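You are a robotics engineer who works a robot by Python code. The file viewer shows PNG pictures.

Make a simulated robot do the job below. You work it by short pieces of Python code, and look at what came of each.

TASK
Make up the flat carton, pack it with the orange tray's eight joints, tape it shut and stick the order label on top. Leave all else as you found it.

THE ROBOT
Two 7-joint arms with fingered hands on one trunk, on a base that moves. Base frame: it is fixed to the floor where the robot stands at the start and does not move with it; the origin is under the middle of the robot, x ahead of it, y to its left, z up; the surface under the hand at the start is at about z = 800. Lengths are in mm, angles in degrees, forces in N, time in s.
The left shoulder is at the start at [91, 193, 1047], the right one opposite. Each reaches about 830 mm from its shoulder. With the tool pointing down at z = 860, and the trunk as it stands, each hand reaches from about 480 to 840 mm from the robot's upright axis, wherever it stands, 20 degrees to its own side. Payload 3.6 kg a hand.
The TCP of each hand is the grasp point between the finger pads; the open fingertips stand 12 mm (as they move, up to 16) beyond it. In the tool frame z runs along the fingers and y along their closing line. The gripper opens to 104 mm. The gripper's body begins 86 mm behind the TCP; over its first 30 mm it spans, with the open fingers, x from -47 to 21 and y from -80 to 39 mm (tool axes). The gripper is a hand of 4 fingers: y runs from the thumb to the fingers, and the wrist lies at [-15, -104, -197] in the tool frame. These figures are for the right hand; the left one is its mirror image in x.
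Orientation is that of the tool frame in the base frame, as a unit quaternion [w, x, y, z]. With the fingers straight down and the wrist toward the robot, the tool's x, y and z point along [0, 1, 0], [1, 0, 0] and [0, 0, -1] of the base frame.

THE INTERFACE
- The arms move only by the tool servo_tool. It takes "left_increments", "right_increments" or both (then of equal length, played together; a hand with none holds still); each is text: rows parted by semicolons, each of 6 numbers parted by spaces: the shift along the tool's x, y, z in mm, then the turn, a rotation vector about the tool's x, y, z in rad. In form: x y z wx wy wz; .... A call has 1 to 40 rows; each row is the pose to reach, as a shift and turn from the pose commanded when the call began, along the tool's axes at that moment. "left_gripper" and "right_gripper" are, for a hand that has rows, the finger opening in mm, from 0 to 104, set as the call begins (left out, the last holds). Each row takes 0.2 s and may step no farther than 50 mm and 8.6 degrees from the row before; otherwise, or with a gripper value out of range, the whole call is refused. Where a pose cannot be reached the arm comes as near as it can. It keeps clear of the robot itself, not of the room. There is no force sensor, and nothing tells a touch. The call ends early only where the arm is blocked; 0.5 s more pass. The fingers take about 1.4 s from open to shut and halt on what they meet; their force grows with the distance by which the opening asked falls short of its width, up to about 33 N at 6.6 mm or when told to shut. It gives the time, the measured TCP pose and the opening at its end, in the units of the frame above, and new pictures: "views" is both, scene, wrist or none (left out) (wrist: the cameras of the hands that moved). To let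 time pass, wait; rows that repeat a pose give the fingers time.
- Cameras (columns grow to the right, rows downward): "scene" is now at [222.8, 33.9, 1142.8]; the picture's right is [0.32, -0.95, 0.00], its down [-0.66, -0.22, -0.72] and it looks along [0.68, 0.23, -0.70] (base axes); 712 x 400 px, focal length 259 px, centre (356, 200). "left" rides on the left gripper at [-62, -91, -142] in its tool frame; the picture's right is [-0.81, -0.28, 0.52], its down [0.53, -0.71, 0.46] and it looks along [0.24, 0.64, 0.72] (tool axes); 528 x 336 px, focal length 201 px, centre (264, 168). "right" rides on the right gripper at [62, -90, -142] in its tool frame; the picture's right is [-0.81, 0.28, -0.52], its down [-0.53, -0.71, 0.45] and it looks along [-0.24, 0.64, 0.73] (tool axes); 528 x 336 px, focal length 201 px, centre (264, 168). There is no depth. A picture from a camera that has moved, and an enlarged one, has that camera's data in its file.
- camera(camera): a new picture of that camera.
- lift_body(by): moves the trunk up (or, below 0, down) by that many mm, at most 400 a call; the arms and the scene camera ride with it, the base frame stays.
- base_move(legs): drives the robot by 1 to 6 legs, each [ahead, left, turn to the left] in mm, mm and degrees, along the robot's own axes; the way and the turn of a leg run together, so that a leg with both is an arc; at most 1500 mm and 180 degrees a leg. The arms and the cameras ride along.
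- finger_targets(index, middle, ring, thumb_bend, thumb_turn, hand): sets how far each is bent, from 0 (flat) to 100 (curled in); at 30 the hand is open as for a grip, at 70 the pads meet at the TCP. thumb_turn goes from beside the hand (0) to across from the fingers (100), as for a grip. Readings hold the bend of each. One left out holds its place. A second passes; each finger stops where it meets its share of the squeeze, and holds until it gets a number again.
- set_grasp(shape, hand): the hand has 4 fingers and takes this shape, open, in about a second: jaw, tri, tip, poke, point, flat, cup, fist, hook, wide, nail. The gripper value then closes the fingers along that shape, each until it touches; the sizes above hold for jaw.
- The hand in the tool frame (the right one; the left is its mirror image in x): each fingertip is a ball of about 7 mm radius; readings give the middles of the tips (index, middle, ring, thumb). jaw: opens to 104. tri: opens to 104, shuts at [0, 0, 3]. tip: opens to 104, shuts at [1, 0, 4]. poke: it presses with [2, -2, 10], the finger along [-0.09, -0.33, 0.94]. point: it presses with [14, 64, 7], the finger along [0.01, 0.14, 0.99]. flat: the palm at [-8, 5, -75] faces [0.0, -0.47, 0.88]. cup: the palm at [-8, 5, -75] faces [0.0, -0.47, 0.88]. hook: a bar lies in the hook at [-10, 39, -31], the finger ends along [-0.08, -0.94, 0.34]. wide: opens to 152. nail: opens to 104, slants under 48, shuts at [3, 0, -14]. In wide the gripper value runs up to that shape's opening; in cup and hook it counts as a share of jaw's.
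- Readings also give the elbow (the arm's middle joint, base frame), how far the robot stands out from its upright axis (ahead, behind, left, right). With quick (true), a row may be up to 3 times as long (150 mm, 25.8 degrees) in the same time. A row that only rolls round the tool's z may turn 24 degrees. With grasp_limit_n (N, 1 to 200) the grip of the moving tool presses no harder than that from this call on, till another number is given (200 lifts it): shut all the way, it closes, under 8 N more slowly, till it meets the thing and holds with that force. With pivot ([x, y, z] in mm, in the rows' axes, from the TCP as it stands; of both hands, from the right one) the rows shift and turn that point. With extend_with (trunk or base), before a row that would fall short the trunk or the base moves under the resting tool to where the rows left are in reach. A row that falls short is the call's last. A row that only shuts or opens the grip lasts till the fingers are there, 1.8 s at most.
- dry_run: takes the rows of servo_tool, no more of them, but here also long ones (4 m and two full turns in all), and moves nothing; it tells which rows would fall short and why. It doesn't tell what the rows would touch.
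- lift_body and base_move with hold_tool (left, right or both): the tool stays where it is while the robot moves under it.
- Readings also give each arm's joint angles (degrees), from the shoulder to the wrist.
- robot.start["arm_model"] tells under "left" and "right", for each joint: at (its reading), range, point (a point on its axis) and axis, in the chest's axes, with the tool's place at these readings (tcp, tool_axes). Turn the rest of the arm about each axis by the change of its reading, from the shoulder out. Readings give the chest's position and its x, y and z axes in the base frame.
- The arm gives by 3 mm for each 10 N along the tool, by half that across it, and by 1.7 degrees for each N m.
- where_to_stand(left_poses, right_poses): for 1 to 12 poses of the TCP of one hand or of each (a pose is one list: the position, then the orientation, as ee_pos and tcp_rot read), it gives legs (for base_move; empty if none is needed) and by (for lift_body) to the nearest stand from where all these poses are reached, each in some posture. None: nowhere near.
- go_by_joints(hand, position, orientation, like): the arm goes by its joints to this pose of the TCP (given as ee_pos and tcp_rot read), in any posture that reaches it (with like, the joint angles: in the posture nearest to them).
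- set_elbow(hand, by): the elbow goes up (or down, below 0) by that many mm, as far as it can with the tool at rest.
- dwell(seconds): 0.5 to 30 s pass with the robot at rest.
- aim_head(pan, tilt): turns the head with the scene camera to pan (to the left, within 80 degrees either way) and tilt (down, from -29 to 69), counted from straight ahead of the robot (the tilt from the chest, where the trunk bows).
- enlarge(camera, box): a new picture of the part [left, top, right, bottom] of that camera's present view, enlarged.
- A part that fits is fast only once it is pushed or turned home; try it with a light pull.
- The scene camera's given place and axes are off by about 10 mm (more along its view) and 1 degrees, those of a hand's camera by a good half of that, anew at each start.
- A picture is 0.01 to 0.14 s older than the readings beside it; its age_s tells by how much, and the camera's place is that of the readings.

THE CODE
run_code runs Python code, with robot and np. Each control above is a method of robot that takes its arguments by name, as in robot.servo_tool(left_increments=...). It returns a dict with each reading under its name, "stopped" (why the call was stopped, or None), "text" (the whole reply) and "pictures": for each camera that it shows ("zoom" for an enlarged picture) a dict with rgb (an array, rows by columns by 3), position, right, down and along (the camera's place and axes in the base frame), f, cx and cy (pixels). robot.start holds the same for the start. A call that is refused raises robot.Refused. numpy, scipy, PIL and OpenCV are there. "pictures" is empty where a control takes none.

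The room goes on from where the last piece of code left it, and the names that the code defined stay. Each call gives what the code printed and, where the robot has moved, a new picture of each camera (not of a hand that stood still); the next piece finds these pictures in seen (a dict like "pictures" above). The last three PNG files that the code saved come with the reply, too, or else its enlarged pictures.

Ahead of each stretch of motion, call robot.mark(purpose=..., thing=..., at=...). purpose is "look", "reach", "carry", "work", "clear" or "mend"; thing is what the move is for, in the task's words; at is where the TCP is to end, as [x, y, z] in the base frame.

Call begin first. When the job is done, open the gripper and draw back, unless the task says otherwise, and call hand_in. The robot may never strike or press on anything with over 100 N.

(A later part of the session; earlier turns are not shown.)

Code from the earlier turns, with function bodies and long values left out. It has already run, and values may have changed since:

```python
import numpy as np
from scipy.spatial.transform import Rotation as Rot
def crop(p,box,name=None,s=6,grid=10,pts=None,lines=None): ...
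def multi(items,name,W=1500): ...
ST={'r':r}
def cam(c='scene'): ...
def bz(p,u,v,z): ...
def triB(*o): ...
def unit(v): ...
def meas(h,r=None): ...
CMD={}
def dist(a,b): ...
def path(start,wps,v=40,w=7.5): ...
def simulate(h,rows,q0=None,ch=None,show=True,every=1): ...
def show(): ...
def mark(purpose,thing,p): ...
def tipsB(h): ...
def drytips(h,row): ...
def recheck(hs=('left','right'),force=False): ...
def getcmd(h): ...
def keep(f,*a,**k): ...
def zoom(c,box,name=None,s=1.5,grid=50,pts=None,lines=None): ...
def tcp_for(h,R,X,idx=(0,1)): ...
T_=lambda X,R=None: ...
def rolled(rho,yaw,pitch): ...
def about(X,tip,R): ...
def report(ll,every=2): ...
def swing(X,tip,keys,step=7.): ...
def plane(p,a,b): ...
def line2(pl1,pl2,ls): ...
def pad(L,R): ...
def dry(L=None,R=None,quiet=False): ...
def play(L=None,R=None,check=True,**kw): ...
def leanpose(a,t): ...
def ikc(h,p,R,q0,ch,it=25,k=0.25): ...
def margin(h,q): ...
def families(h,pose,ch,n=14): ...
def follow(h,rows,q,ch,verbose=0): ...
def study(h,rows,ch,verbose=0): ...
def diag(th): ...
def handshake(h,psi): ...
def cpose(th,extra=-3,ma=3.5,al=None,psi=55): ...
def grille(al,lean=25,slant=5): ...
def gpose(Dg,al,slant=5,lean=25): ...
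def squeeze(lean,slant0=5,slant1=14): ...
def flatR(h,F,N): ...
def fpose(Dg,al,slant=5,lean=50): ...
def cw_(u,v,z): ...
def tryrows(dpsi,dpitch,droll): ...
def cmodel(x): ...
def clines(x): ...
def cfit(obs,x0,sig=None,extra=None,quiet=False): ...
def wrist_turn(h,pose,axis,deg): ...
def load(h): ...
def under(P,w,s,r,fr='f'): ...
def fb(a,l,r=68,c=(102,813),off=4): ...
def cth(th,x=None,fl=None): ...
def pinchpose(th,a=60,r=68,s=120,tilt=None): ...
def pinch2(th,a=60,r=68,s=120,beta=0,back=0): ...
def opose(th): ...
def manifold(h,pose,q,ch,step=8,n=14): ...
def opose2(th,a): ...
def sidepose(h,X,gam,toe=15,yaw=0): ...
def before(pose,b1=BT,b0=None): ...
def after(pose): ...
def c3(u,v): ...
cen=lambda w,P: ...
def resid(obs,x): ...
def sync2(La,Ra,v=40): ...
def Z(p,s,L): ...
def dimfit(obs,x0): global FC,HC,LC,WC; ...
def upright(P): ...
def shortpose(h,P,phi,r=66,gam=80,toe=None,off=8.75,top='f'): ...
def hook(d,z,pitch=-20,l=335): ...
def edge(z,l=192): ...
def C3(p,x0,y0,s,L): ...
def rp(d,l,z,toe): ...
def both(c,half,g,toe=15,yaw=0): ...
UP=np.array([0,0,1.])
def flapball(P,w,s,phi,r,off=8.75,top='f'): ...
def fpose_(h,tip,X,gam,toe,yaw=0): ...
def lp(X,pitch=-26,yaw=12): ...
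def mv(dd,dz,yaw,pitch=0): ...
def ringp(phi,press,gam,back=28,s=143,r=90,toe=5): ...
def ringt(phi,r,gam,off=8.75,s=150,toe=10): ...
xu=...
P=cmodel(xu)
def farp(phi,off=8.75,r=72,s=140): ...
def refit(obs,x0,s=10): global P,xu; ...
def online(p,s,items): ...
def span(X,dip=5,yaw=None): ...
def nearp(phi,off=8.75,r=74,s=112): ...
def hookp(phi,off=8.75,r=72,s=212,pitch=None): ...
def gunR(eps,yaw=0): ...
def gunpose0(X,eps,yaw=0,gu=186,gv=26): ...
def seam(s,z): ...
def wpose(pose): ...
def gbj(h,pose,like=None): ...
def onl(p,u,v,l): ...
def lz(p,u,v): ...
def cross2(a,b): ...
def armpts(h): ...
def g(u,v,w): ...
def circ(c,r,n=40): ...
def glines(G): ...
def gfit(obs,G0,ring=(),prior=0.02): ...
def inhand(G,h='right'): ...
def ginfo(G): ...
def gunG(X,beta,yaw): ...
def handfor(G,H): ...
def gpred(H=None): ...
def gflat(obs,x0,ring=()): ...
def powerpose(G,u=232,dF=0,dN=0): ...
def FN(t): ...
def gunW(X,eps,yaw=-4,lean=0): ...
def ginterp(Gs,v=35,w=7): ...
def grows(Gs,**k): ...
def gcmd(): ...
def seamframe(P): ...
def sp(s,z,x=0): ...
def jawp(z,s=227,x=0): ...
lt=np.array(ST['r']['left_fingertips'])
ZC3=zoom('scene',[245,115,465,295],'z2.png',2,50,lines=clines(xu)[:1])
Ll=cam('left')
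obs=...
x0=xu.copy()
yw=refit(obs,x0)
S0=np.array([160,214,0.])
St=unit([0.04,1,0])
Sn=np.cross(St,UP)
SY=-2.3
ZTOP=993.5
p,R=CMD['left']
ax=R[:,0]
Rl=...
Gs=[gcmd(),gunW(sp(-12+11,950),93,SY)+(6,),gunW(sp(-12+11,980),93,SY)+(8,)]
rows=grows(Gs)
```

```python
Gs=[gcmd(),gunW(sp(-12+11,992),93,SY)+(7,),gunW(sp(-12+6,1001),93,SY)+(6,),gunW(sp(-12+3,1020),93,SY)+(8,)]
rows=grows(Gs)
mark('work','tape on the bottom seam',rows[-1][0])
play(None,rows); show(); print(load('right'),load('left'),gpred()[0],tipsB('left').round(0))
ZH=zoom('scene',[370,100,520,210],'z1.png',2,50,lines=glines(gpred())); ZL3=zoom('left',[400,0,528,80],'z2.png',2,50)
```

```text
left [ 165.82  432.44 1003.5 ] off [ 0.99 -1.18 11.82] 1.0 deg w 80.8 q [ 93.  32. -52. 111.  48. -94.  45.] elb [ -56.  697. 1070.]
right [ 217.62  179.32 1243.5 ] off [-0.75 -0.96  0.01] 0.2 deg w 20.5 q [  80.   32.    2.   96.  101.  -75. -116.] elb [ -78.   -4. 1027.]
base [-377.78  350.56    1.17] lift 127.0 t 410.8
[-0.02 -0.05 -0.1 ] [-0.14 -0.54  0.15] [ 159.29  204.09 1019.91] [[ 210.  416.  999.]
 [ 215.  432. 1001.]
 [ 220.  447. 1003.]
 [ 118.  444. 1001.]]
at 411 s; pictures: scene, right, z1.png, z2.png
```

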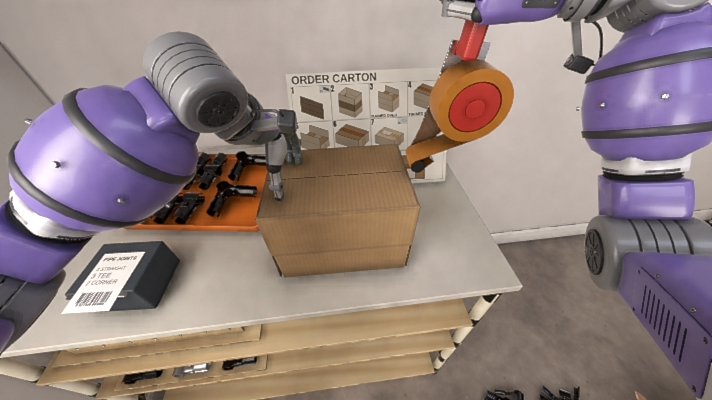

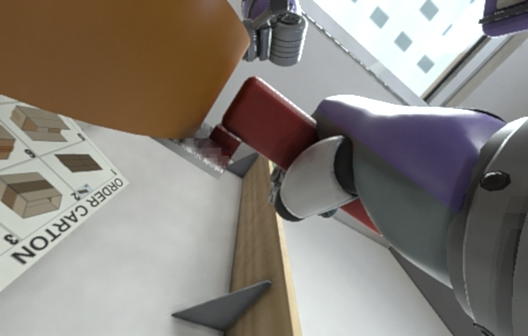

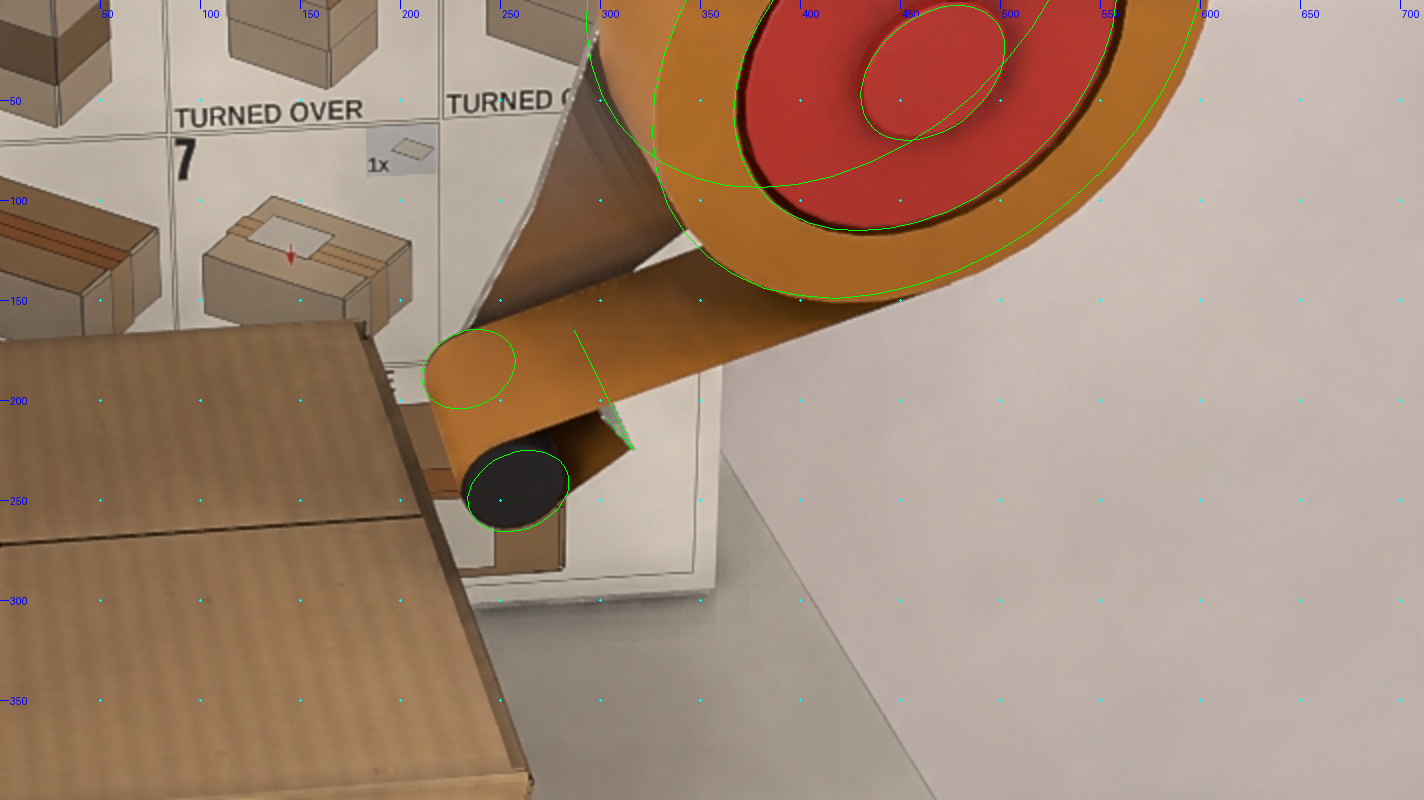

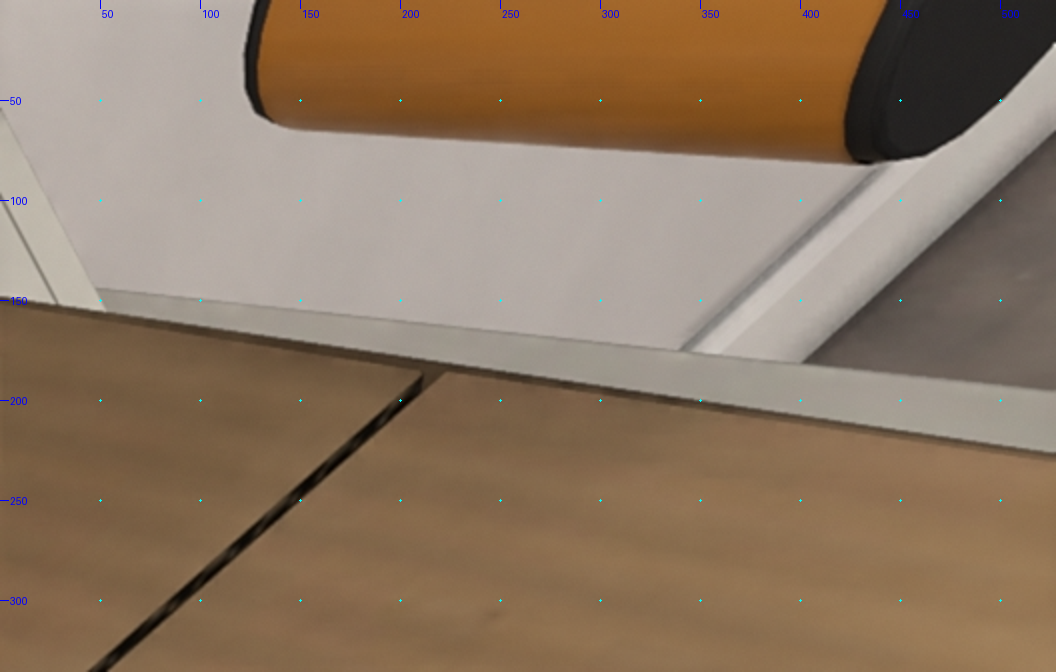

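```python
for e in (115,125,135):
    Gs=[gcmd(),gunW(sp(-35,990),100,SY),gunW(sp(-25,947),e,SY),gunW(sp(0,947),e,SY),gunW(sp(0,990),e,SY),gunW(sp(30,1000),105,SY)]
    rows=grows(Gs); o=simulate('right',rows,show=False); k=int(np.argmin([x[0][6] for x in o]))
    print(e,'err',max(x[1] for x in o).round(1),o[k][0].round(0),'elb',o[k][3][3].round(0),'wr',o[k][3][5].round(0),dry(None,rows,True))
# how the gun yielded in the grip under the last push (hand camera)
crop(seen['right'],(120,20,400,240),'r.png',4,20)
```

```text
115 err 0.0 [  60.   26.   22.   85.  118.  -78. -136.] elb [-134.   17.  948.] wr [  94.  -97. 1087.] True
125 err 0.0 [  58.   23.   27.   78.  124.  -81. -140.] elb [-138.   29.  938.] wr [  93. -117. 1035.] True
135 err 0.0 [  58.   20.   31.   70.  129.  -84. -143.] elb [-139.   40.  931.] wr [  92. -127.  980.] True
at 411 s; pictures: scene, r.png
```

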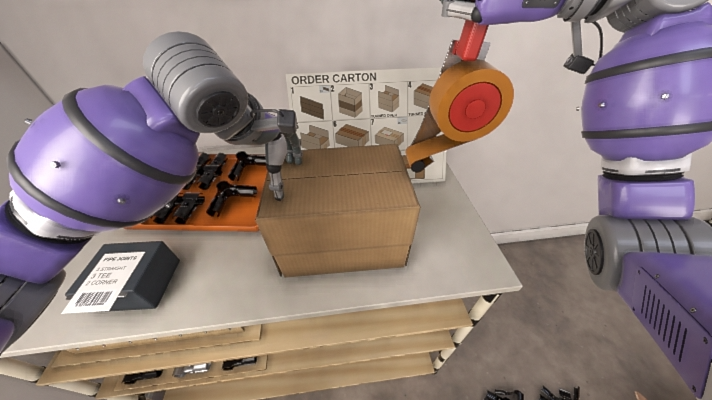

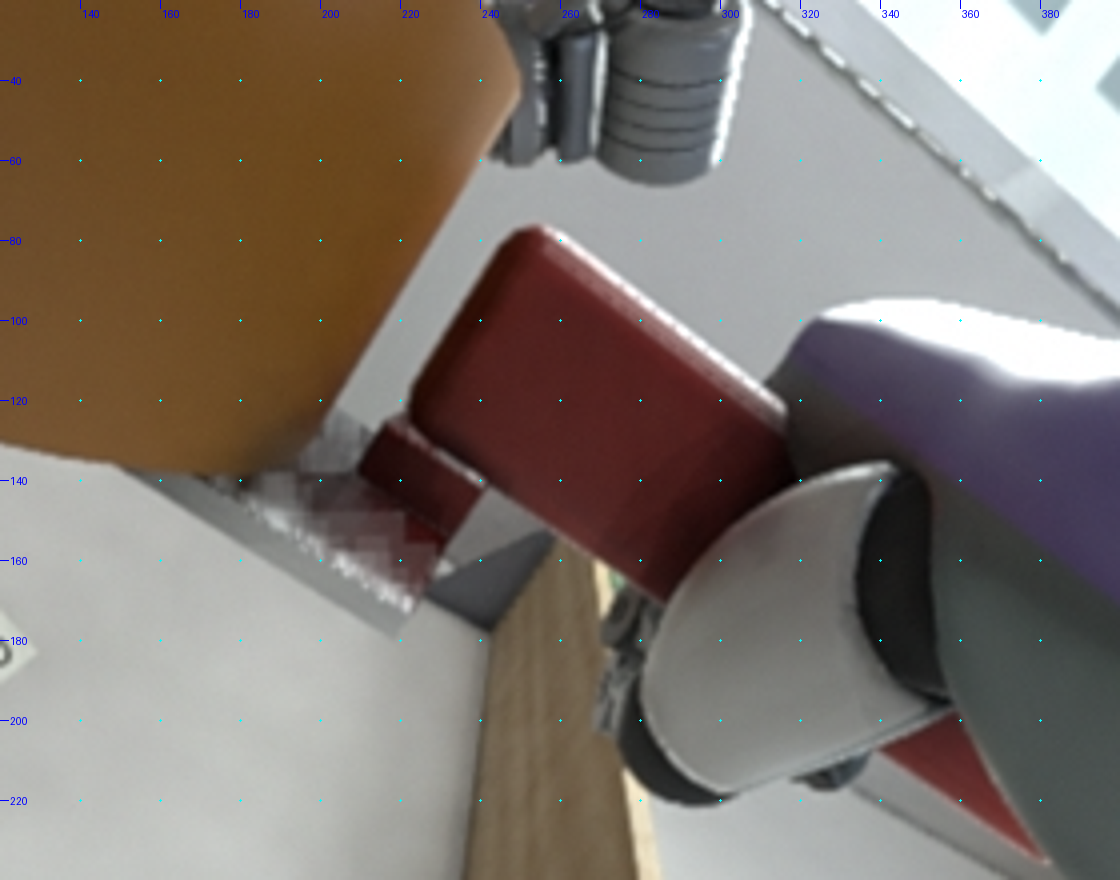

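```python
rows=grows([gcmd(),gunW(sp(-32,1000),100,SY),gunW(sp(-24,950),132,SY),gunW(sp(-11,950),132,SY)+(7,)])
mark('work','tape on the bottom seam',rows[-1][0])
play(None,rows); print(load('right')); 
ZHa=zoom('scene',[370,120,520,230],None); Ra=cam('right')
p,R=CMD['left']; LH0=(p.copy(),R.copy())
rows=grows([gcmd(),gunW(sp(-12+15,950),132,SY)+(5,)])
play(path(CMD['left'],[(p+[0,-5,-3],R,2)]),rows); show(); print(load('right'),load('left'),gpred()[0],tipsB('left').round(0))
ZH=zoom('scene',[370,120,520,230],None); Rb=cam('right')
multi([(ZHa,(100,50,560,400),1.6,0,None,glines(gpred())),(ZH,(100,50,560,400),1.6,0,None,glines(gpred())),(Ra,(140,20,320,200),4,20),(Rb,(140,20,320,200),4,20)],'a.png')
```

```text
[-0.12 -0.13 -0.05]
left [ 164.38  430.53 1003.1 ] off [-0.45  1.92 14.42] 1.5 deg w 80.3 q [ 94.  32. -53. 111.  48. -93.  46.] elb [ -56.  701. 1070.]
right [ 212.92   55.4  1108.2 ] off [-0.49 -1.31 -1.42] 1.3 deg w 20.6 q [  57.   18.   30.   77.  124.  -82. -141.] elb [-138.   55.  925.]
base [-377.78  350.56    1.18] lift 127.0 t 413.9
[-0.7  -0.05  0.22] [-0.17 -0.79  0.4 ] [158.86 211.97 945.19] [[ 208.  416. 1000.]
 [ 213.  432. 1000.]
 [ 219.  445. 1003.]
 [ 116.  443.  999.]]
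at 414 s; pictures: scene, right, a.png
```

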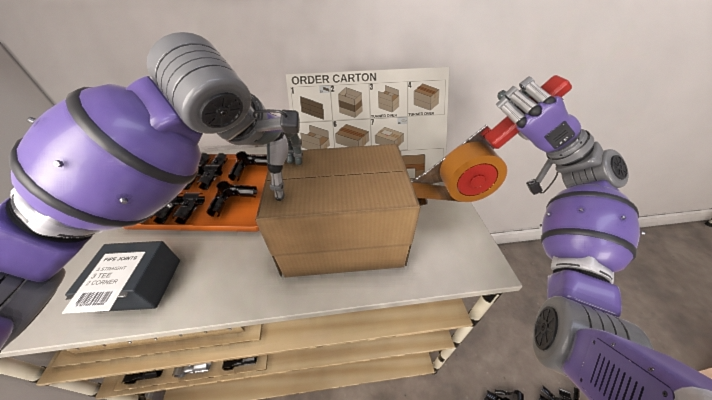

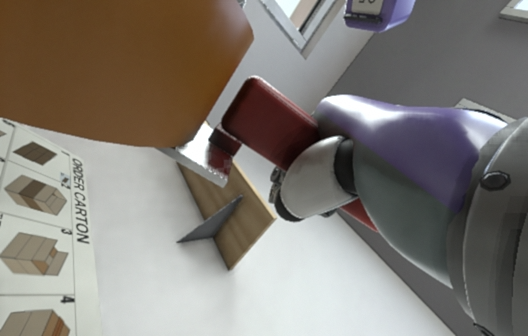

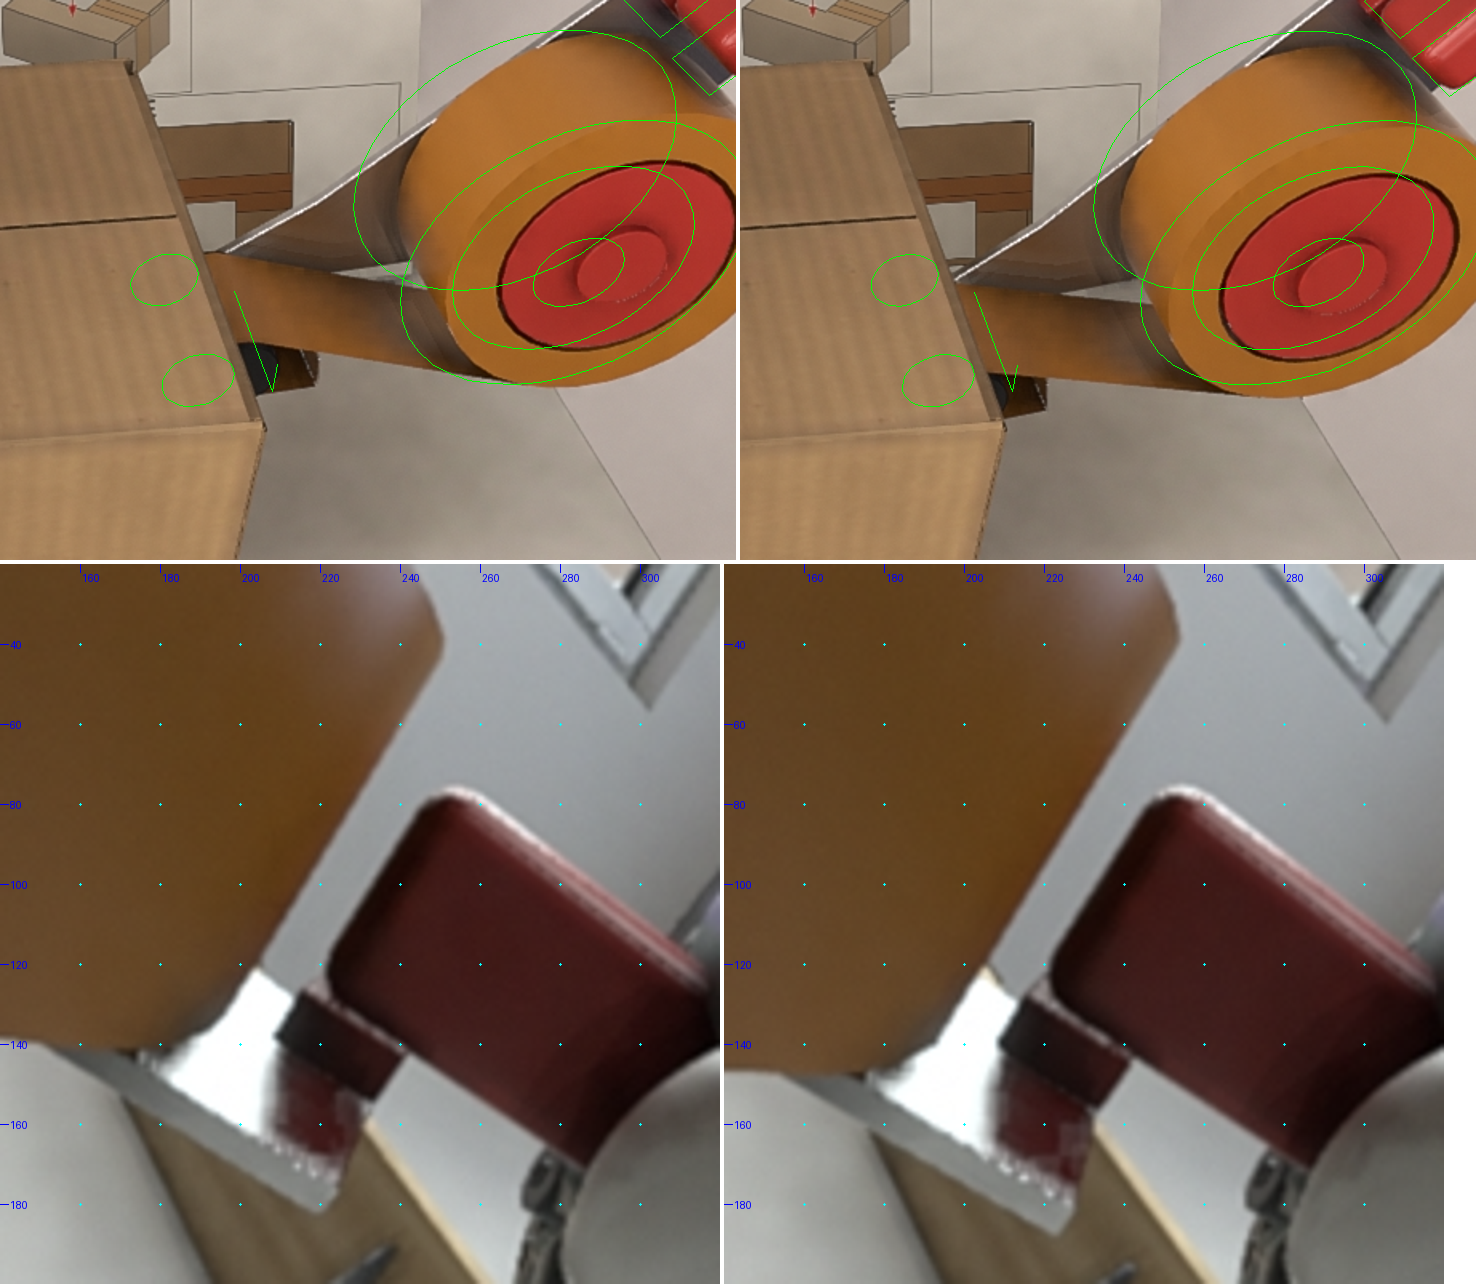

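```python
rows=grows([gcmd(),gunW(sp(-12+15,985),132,SY)+(7,)])
mark('work','tape on the bottom seam',rows[-1][0])
play(None,rows); print(load('right'),load('left'))
ZHa=zoom('scene',[370,120,520,230],None); Ra=cam('right'); ZLa=zoom('left',[400,0,528,80],None)
multi([(ZHa,(100,50,560,400),1.6,0,None,glines(gpred())),(Ra,(140,20,320,200),3,20),(ZLa,(0,0,528,336),1.5,0)],'a.png')
```

```text
[-0.78 -0.13  0.18] [-0.13 -0.74  0.4 ]
at 415 s; pictures: scene, right, a.png
```

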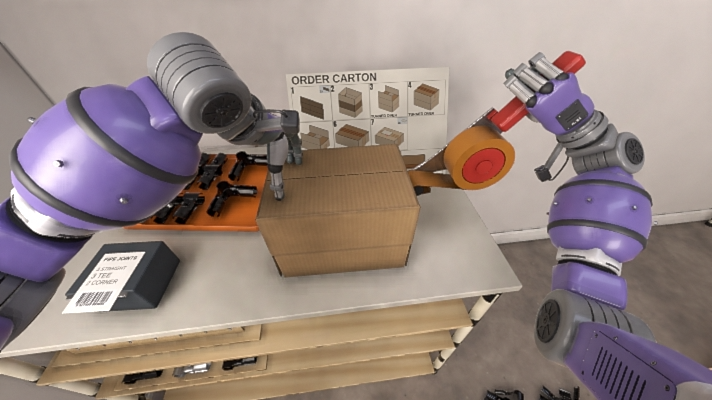

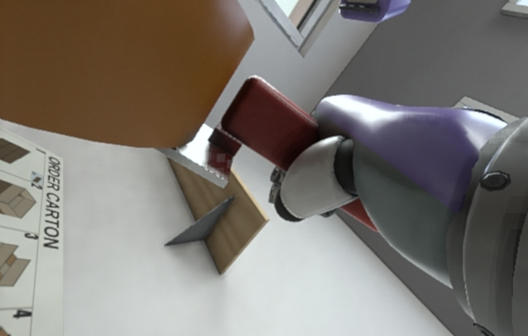

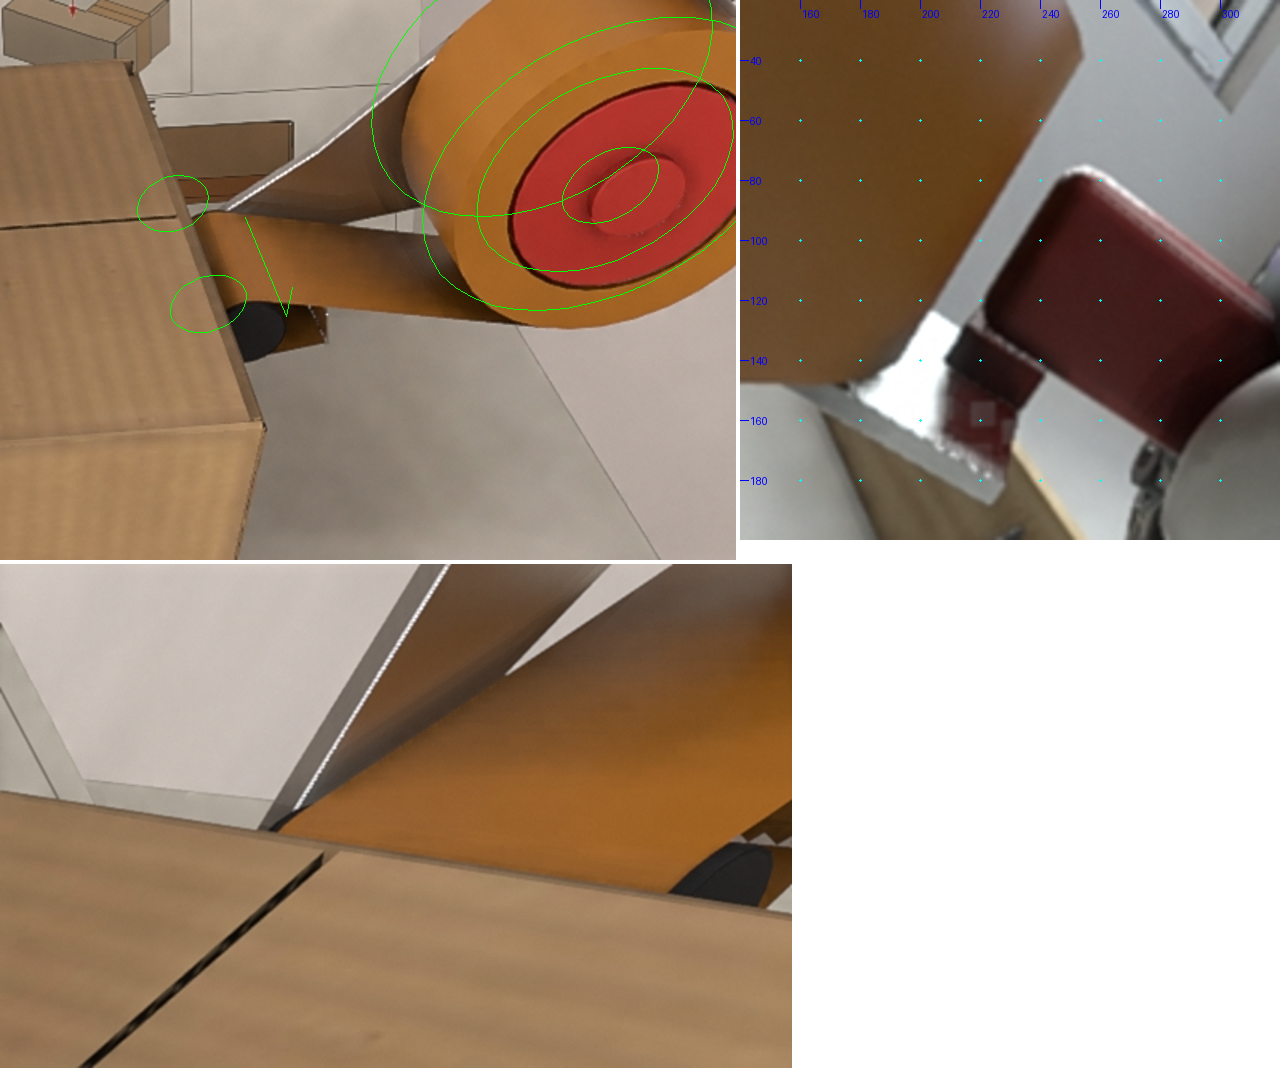

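```python
for e in (150,160,168):
    Gs=[gcmd(),gunW(sp(-22,975),140,SY),gunW(sp(-22,950),e,SY),gunW(sp(-5,950),e,SY),gunW(sp(-5,990),e,SY)]
    rows=grows(Gs); o=simulate('right',rows,show=False); k=int(np.argmin([x[3][5][2] for x in o]))
    p,R=rows[k]; print(e,'err',max(x[1] for x in o).round(1),o[k][0].round(0),'elb',o[k][3][3].round(0),'wr',o[k][3][5].round(0),'cam',(p+R@[62,-90,-142]).round(0),'tcp',p.round(0),dry(None,rows,True))
ZT1=zoom('scene',[400,160,460,210],'z1.png',2,50)
```

```text
150 err 0.1 [  58.   14.   38.   60.  134.  -88. -147.] elb [-136.   71.  921.] wr [  93. -105.  899.] cam [133. -18. 894.] tcp [ 211.    7. 1053.] True
160 err 0.2 [  59.   13.   41.   48.  138.  -93. -149.] elb [-129.   76.  924.] wr [ 94. -91. 845.] cam [134.  -5. 855.] tcp [ 211.   -8. 1017.] True
168 err 0.1 [  62.   13.   43.   35.  141.  -99. -152.] elb [-119.   74.  932.] wr [ 95. -74. 804.] cam [134.  11. 826.] tcp [211. -15. 986.] True
at 415 s; pictures: scene, z1.png
```

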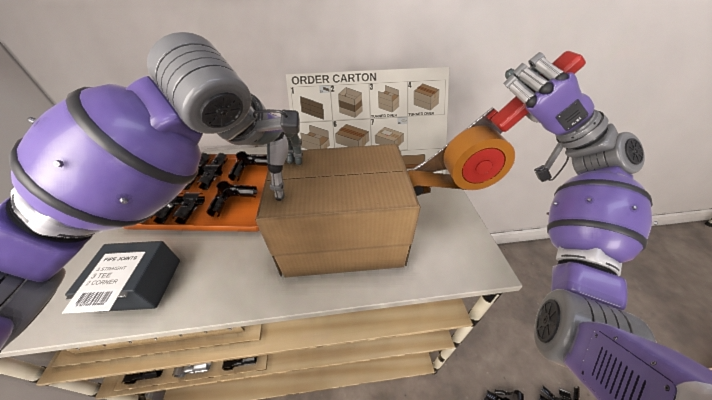

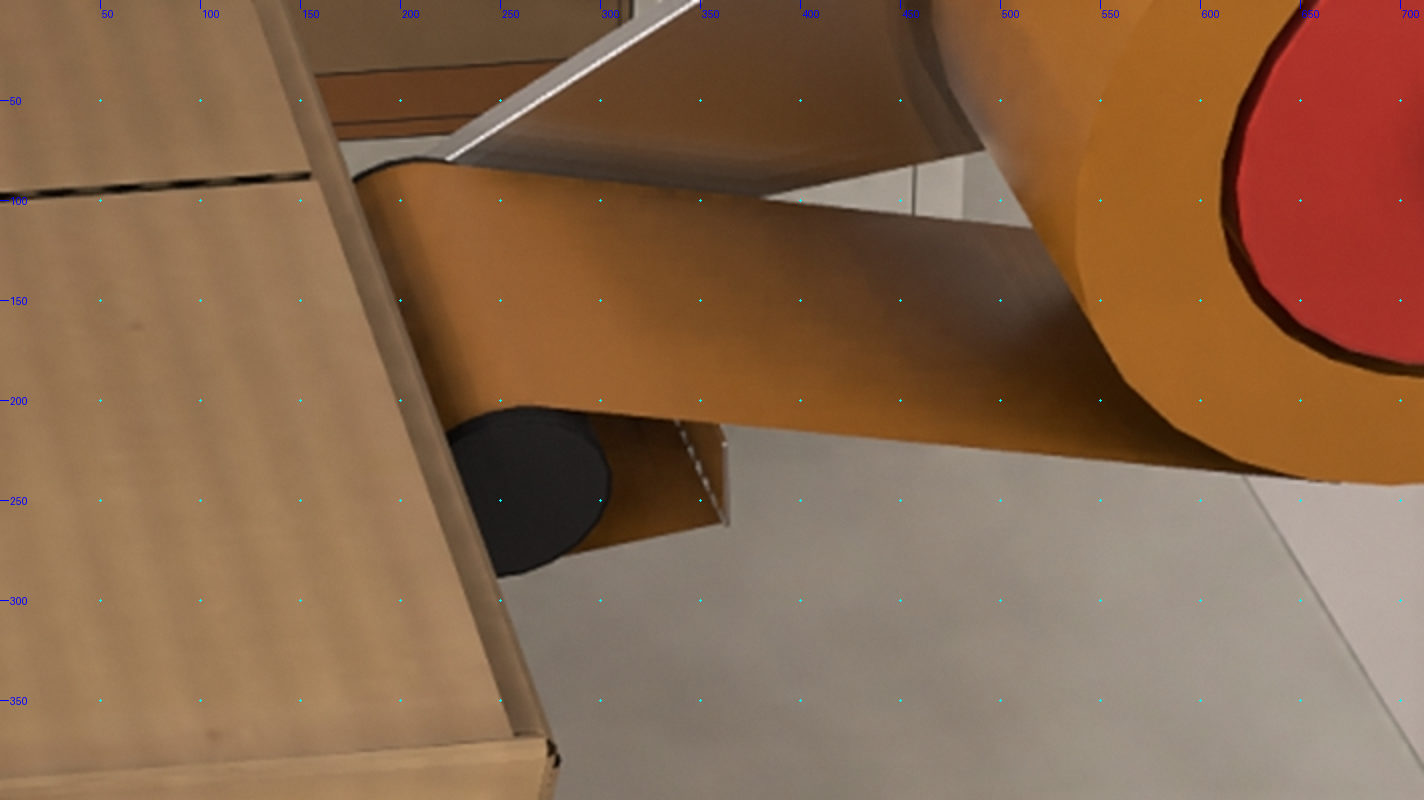

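```python
p,R=CMD['left']
rows=grows([gcmd(),gunW(sp(-10,980),136,SY)+(9,),gunW(sp(-11,960),156,SY)])
mark('work','tape on the bottom seam',rows[-1][0])
play(path(CMD['left'],[(p+[0,2,4],R,2)]),rows); print(load('right'),meas('right')[0]-CMD['right'][0])
rows=grows([gcmd(),gunW(sp(-12+9,961),156,SY)+(3,)])
play(None,rows); show(); print(load('right'),load('left'),gpred()[0])
ZHa=zoom('scene',[370,140,520,250],None); Ra=cam('right')
multi([(ZHa,(100,0,560,400),1.8,0,None,glines(gpred())),(Ra,(140,20,320,200),3,20)],'a.png')
```

```text
[-0.15 -0.11  0.07] [ 0.06 -0.62  0.85]
left [ 164.69  430.86 1003.1 ] off [-0.14  0.24 10.42] 1.2 deg w 80.4 q [ 94.  32. -53. 111.  48. -93.  46.] elb [ -59.  699. 1071.]
right [ 210.59   -2.19 1042.3 ] off [-0.52 -1.69 -0.25] 0.9 deg w 20.5 q [  59.   13.   40.   55.  136.  -90. -147.] elb [-133.   75.  922.]
base [-377.75  350.46    1.16] lift 127.0 t 418.1
[-0.5  -0.16 -0.03] [-0.13 -0.64  0.3 ] [159.96 208.13 957.38]
at 418 s; pictures: scene, right, a.png
```

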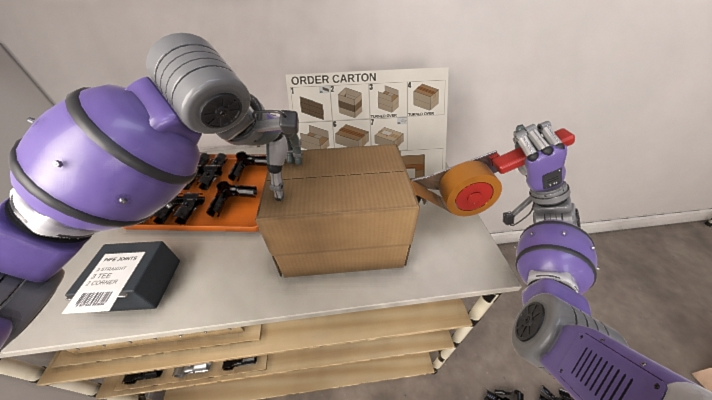

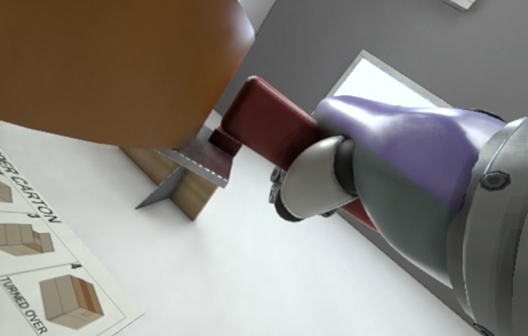

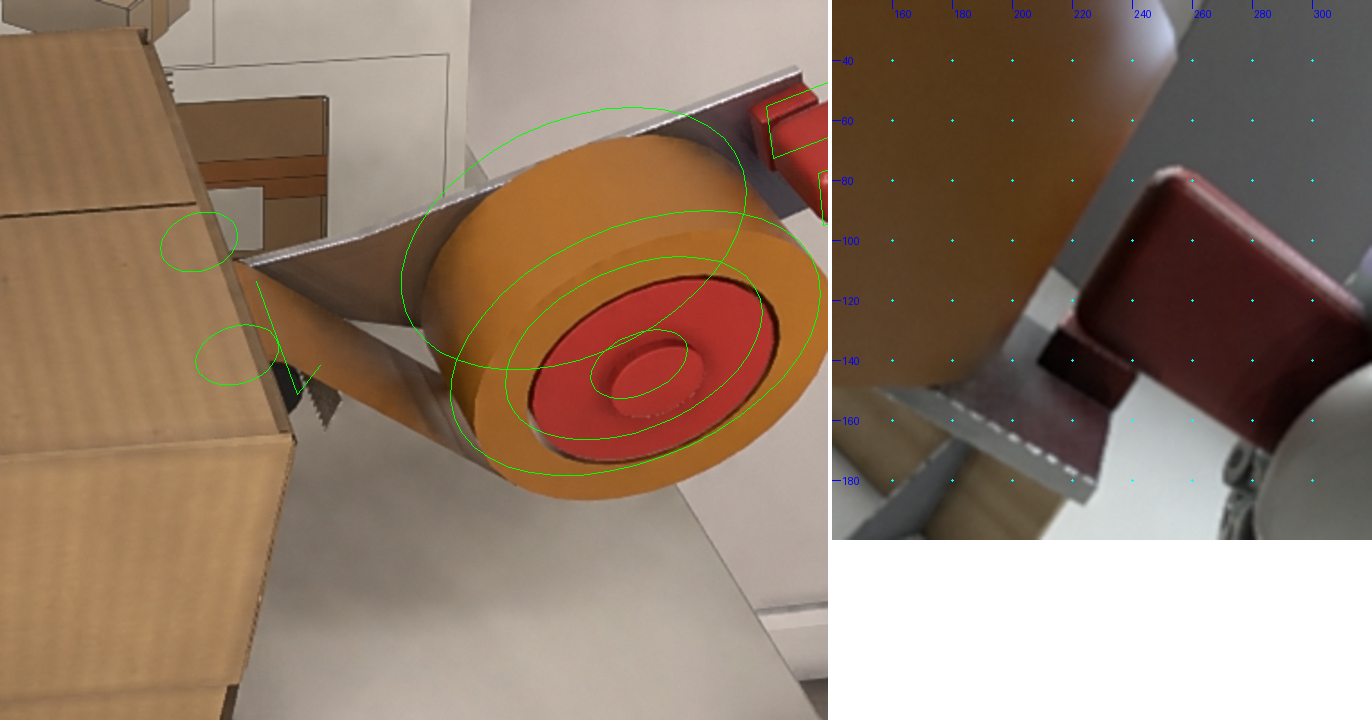

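```python
rows=grows([gcmd(),gunW(sp(-12+10,990),153,SY)+(6,)])
mark('work','tape on the bottom seam',rows[-1][0])
play(None,rows); show(); print(load('right'),load('left'),gpred()[0],[FN(t) for t in ST['r']['right_fingertips']])
ZHa=zoom('scene',[370,130,520,240],None); Ra=cam('right'); ZLa=zoom('left',[400,0,528,80],None)
multi([(ZHa,(100,0,560,400),1.8,0,None,glines(gpred())),(Ra,(140,20,320,200),3,20),(ZLa,(0,0,528,336),1.3,0)],'a.png')
```

```text
left [ 164.75  430.99 1003.1 ] off [-0.08  0.37 10.42] 1.1 deg w 80.4 q [ 94.  32. -53. 111.  48. -93.  46.] elb [ -58.  698. 1069.]
right [ 211.36    3.93 1081.5 ] off [ 0.03 -1.12 -0.89] 0.9 deg w 20.6 q [  58.   14.   37.   65.  135.  -84. -143.] elb [-132.   72.  920.]
base [-377.78  350.56    1.18] lift 127.0 t 419.6
[-0.5  -0.03  0.11] [-0.18 -0.59  0.21] [159.33 209.3  985.99] [array([ 6.,  2., 32.]), array([-12.,  -3.,  31.]), array([-23.,  -3.,  32.]), array([ 1., 35., 42.])]
at 420 s; pictures: scene, right, a.png
```

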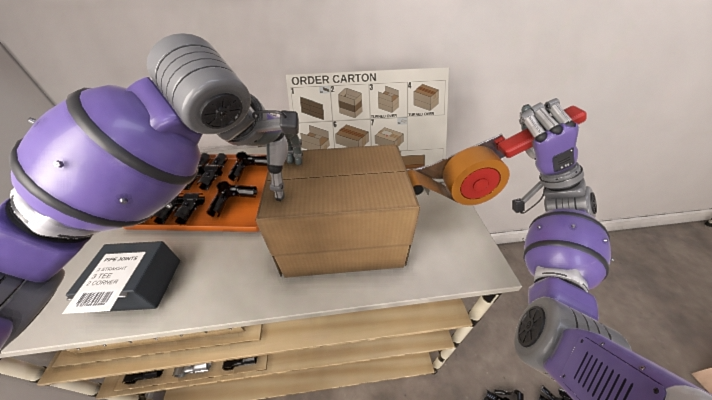

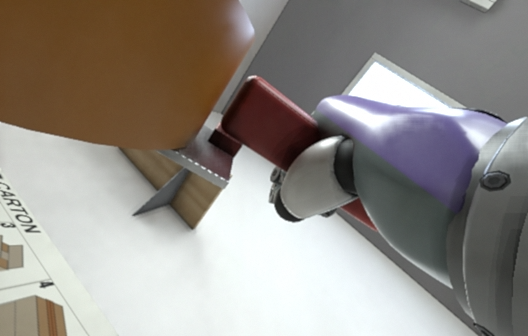

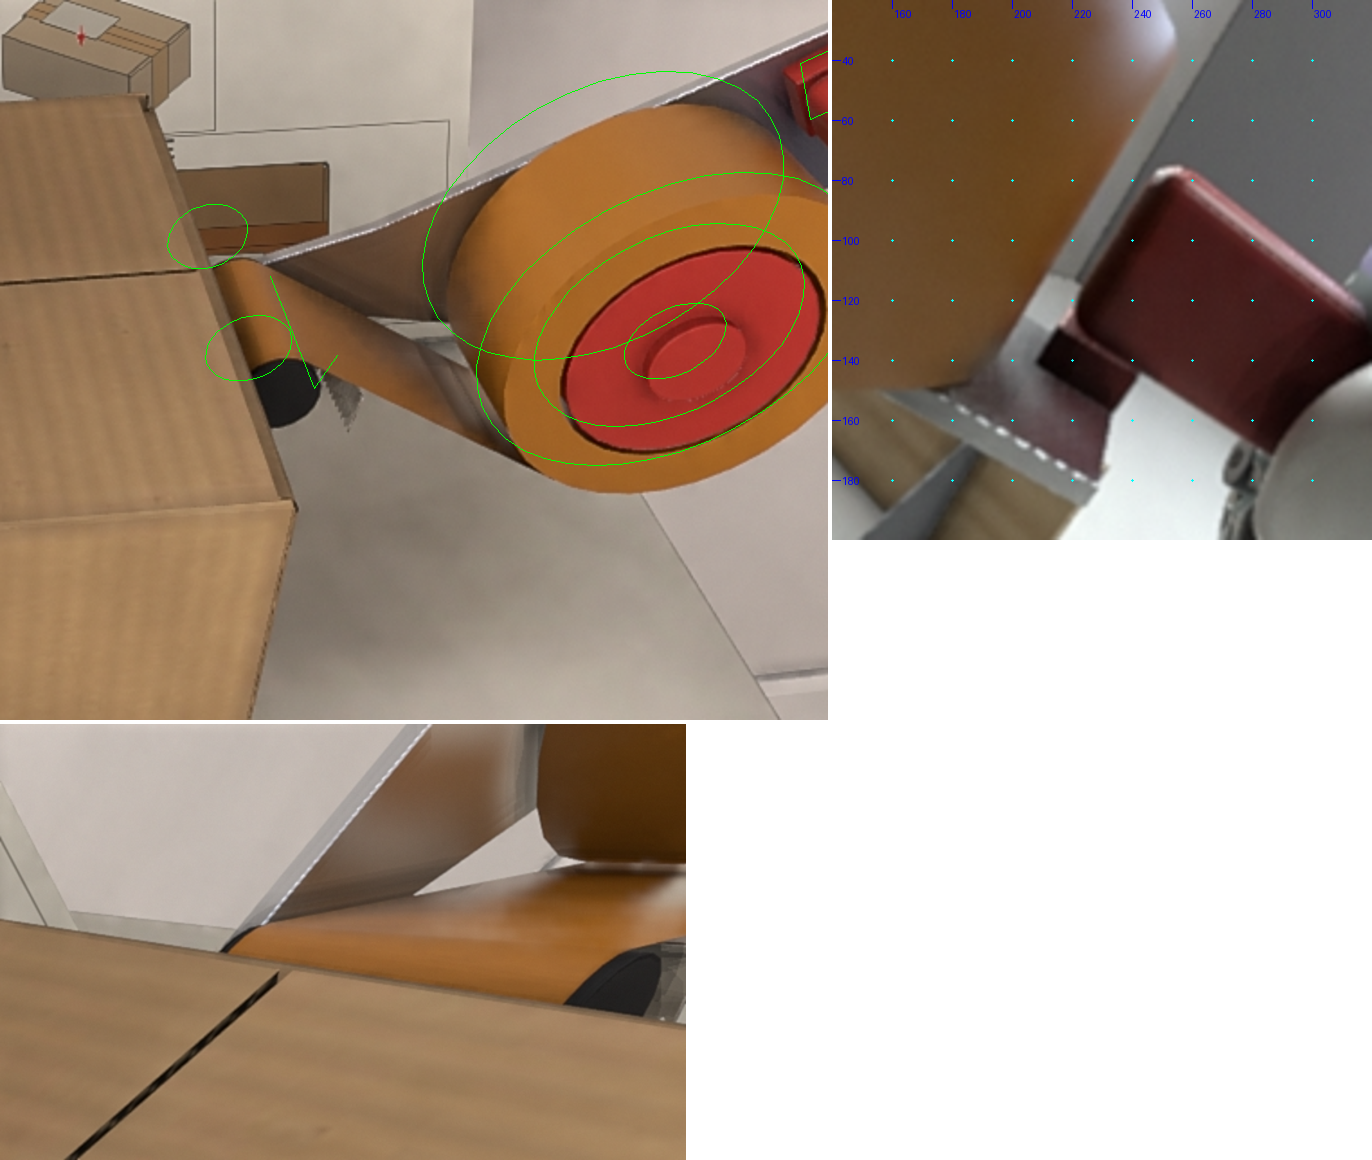

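```python
Ga=gfit(C3(ZHa,100,0,1.8,[('roller',286,393),('cap',697,360),('bladeT',348,431)]),gpred(),[(ZHa,100+u/1.8,v/1.8) for u,v in ((562,385),(745,247),(825,312),(640,452))],prior=0.25)
print('actual s,x,z',(Ga[0]-S0)@St,(Ga[0]-S0)@Sn,Ga[0][2]); ginfo(Ga)
def edgeG(s0,z0,th,eps,inter,sag,x=0):
    "roller on a surface point (s0,z0) whose outward normal is th deg up from -l; commanded with interference and sag made up for"
    t=np.radians(th); e=np.radians(eps)
    s=s0-(12-inter)*np.cos(t)+sag*np.sin(e); z=z0+(12-inter)*np.sin(t)-sag*np.cos(e)
    return gunW(sp(s,z,x),eps,SY)
Gs=[gcmd(),edgeG(0,990,0,151,1.5,19)+(7,),edgeG(1,992,20,142,2.5,13),edgeG(1,992,40,128,3,8),edgeG(1,992,60,110,3.5,5),edgeG(2,993,80,96,4,3),edgeG(6,ZTOP,90,90,5,2),edgeG(50,ZTOP,90,90,5,2)+(12,)]
rows=grows(Gs); o=simulate('right',rows,every=5)
mark('work','tape on the bottom seam',rows[-1][0])
play(None,rows); show(); print(load('right'),load('left'),gpred()[0],[FN(t) for t in ST['r']['right_fingertips']])
ZHa=zoom('scene',[330,100,480,210],None); Ra=cam('right'); ZLa=zoom('left',[340,0,528,120],None)
multi([(ZHa,(100,0,600,400),1.8,0,None,glines(gpred())),(Ra,(140,20,320,200),3,20),(ZLa,(0,0,528,336),1.5,0)],'a.png')
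```

```text
resid [-1. -0.  1.  2. -0. -1.  0. -0.  1.  0.]
actual s,x,z -10.48082422893976 -12.732161057575269 979.2331520222377
roller [146.9 204.  979.2] u [ 0.04 -0.88  0.47] w [-1.   -0.03  0.02] | in hand [225.3  38.3 -49.6] [30.5  1.3  1.6]
0 [ 211.    6. 1090.] err 0 0 q [  57.   13.   37.   67.  135.  -82. -142.] elb [-136.   77.  919.] wr [ 94. -99. 932.]
5 [ 213.   46. 1155.] err 0 0 q [  59.   19.   30.   81.  126.  -76. -135.] elb [-131.   49.  934.] wr [  93. -102. 1037.]
10 [ 217.  153. 1217.] err 0 0 q [  70.   30.    9.   95.  107.  -72. -122.] elb [-102.    4.  990.] wr [  96.  -34. 1198.]
15 [ 221.  242. 1225.] err 0 0 q [  79.   30.   -6.  101.   94.  -69. -113.] elb [ -72.   14. 1020.] wr [ 100.   55. 1249.]
16 [ 221.  253. 1225.] err 0 0 q [  79.   29.   -7.  102.   93.  -68. -112.] elb [ -69.   18. 1019.] wr [ 100.   66. 1249.]
left [ 164.65  430.95 1003.1 ] off [-0.17  0.34 10.42] 1.2 deg w 80.5 q [ 94.  32. -53. 111.  48. -93.  46.] elb [ -56.  698. 1072.]
right [ 219.42  248.73 1226.1 ] off [-1.86 -4.22  1.25] 2.3 deg w 20.4 q [  81.   29.   -7.  101.   93.  -71. -112.] elb [ -66.   18. 1025.]
base [-377.78  350.56    1.17] lift 127.0 t 423.3
[-1.34  0.1   0.21] [-0.13 -0.64  0.3 ] [ 159.47  252.47 1001.6 ] [array([ 7.,  0., 32.]), array([-11.,  -3.,  32.]), array([-23.,  -1.,  32.]), array([ 1., 35., 41.])]
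at 423 s; pictures: scene, right, a.png
```

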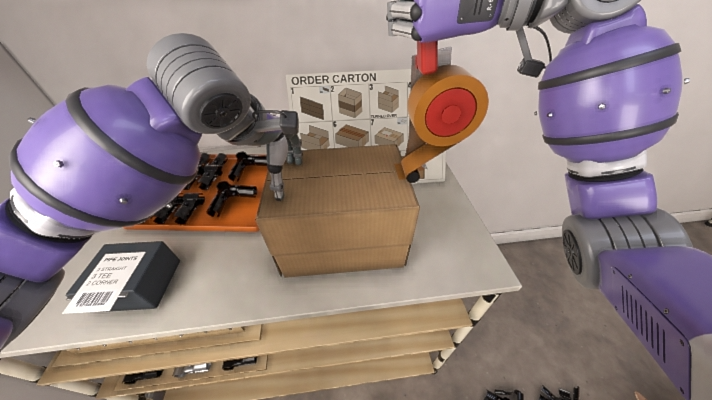

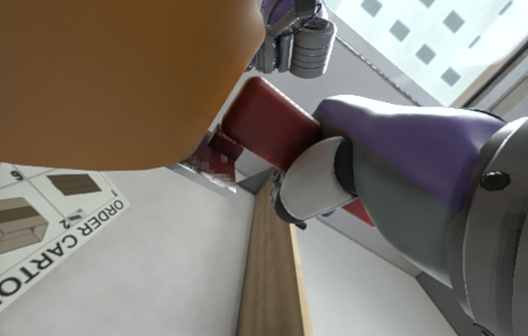

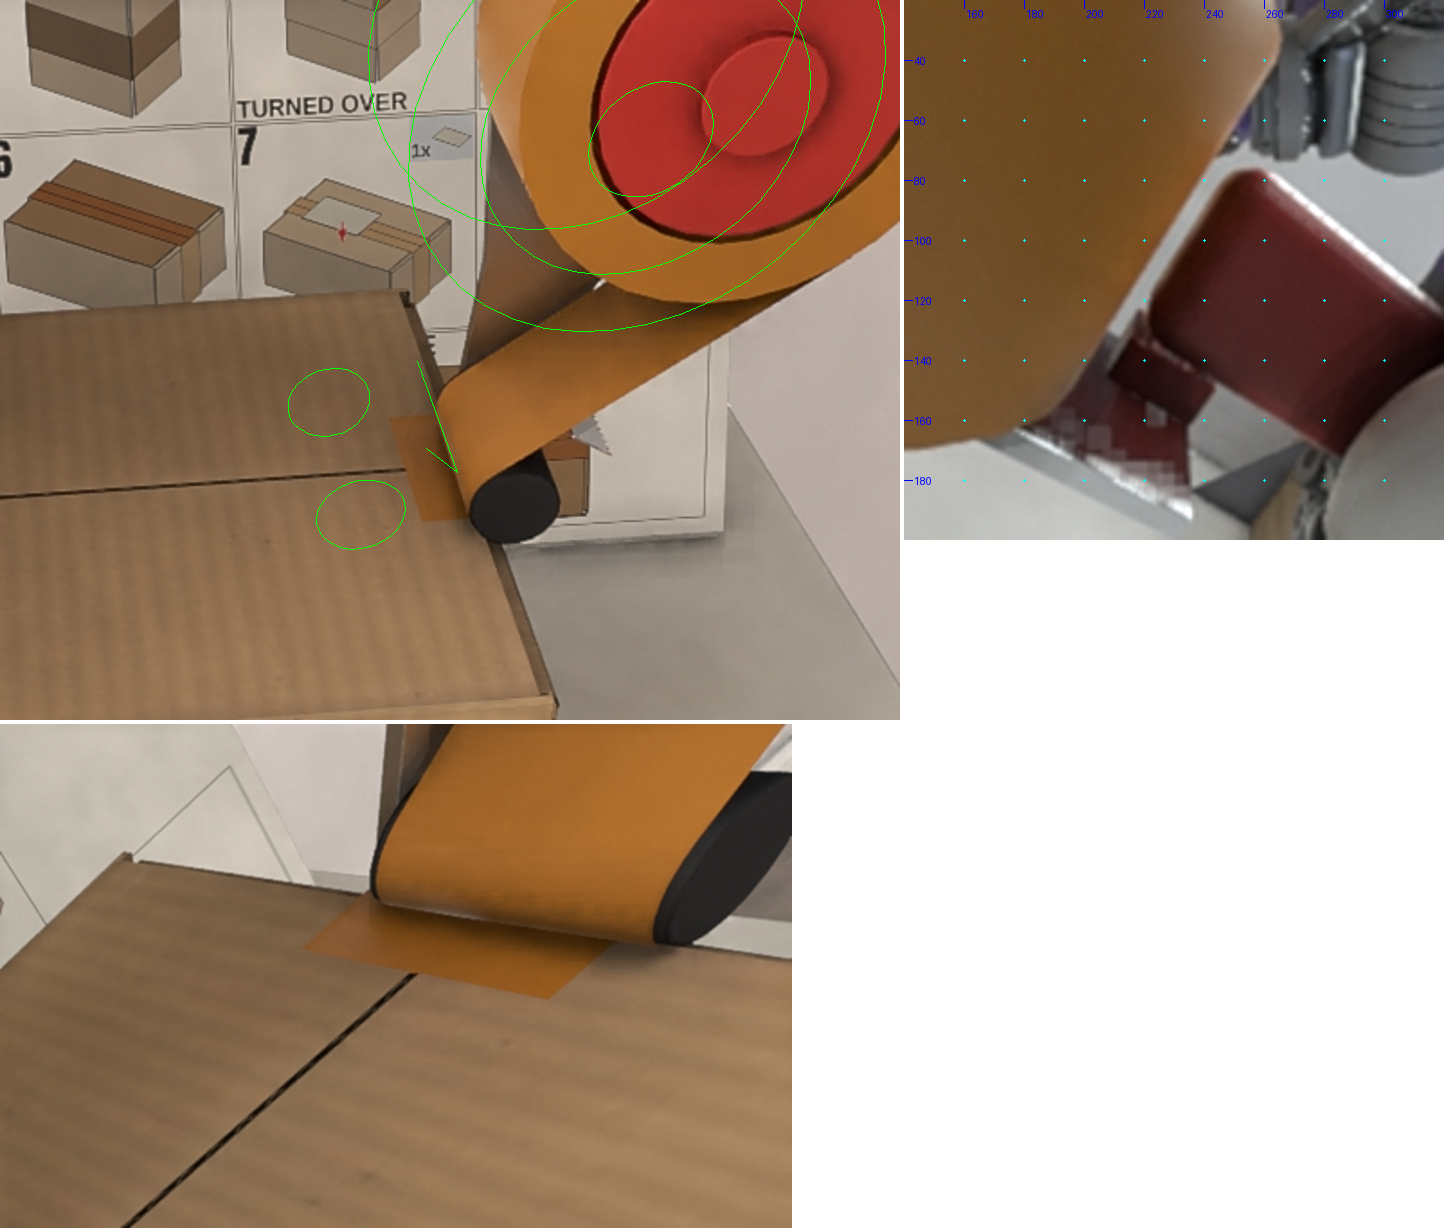

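```python
ZT1=zoom('scene',[385,145,445,195],'z1.png',2,50); ZT2=zoom('left',[415,10,515,74],'z2.png',2.5,50)
print([ (round(float((X-S0)@St),1),round(float((X-S0)@Sn),1)) for X in (bz(ZHa,100+390/1.8,419/1.8,994),bz(ZHa,100+422/1.8,521/1.8,994),bz(ZLa,305/1.5,(946-724)/1.5,994),bz(ZLa,549/1.5,(998-724)/1.5,994))])
```

```text
[(19.9, 23.4), (19.9, -23.3), (23.3, 22.7), (23.9, -24.1)]
at 423 s; pictures: z1.png, z2.png
```

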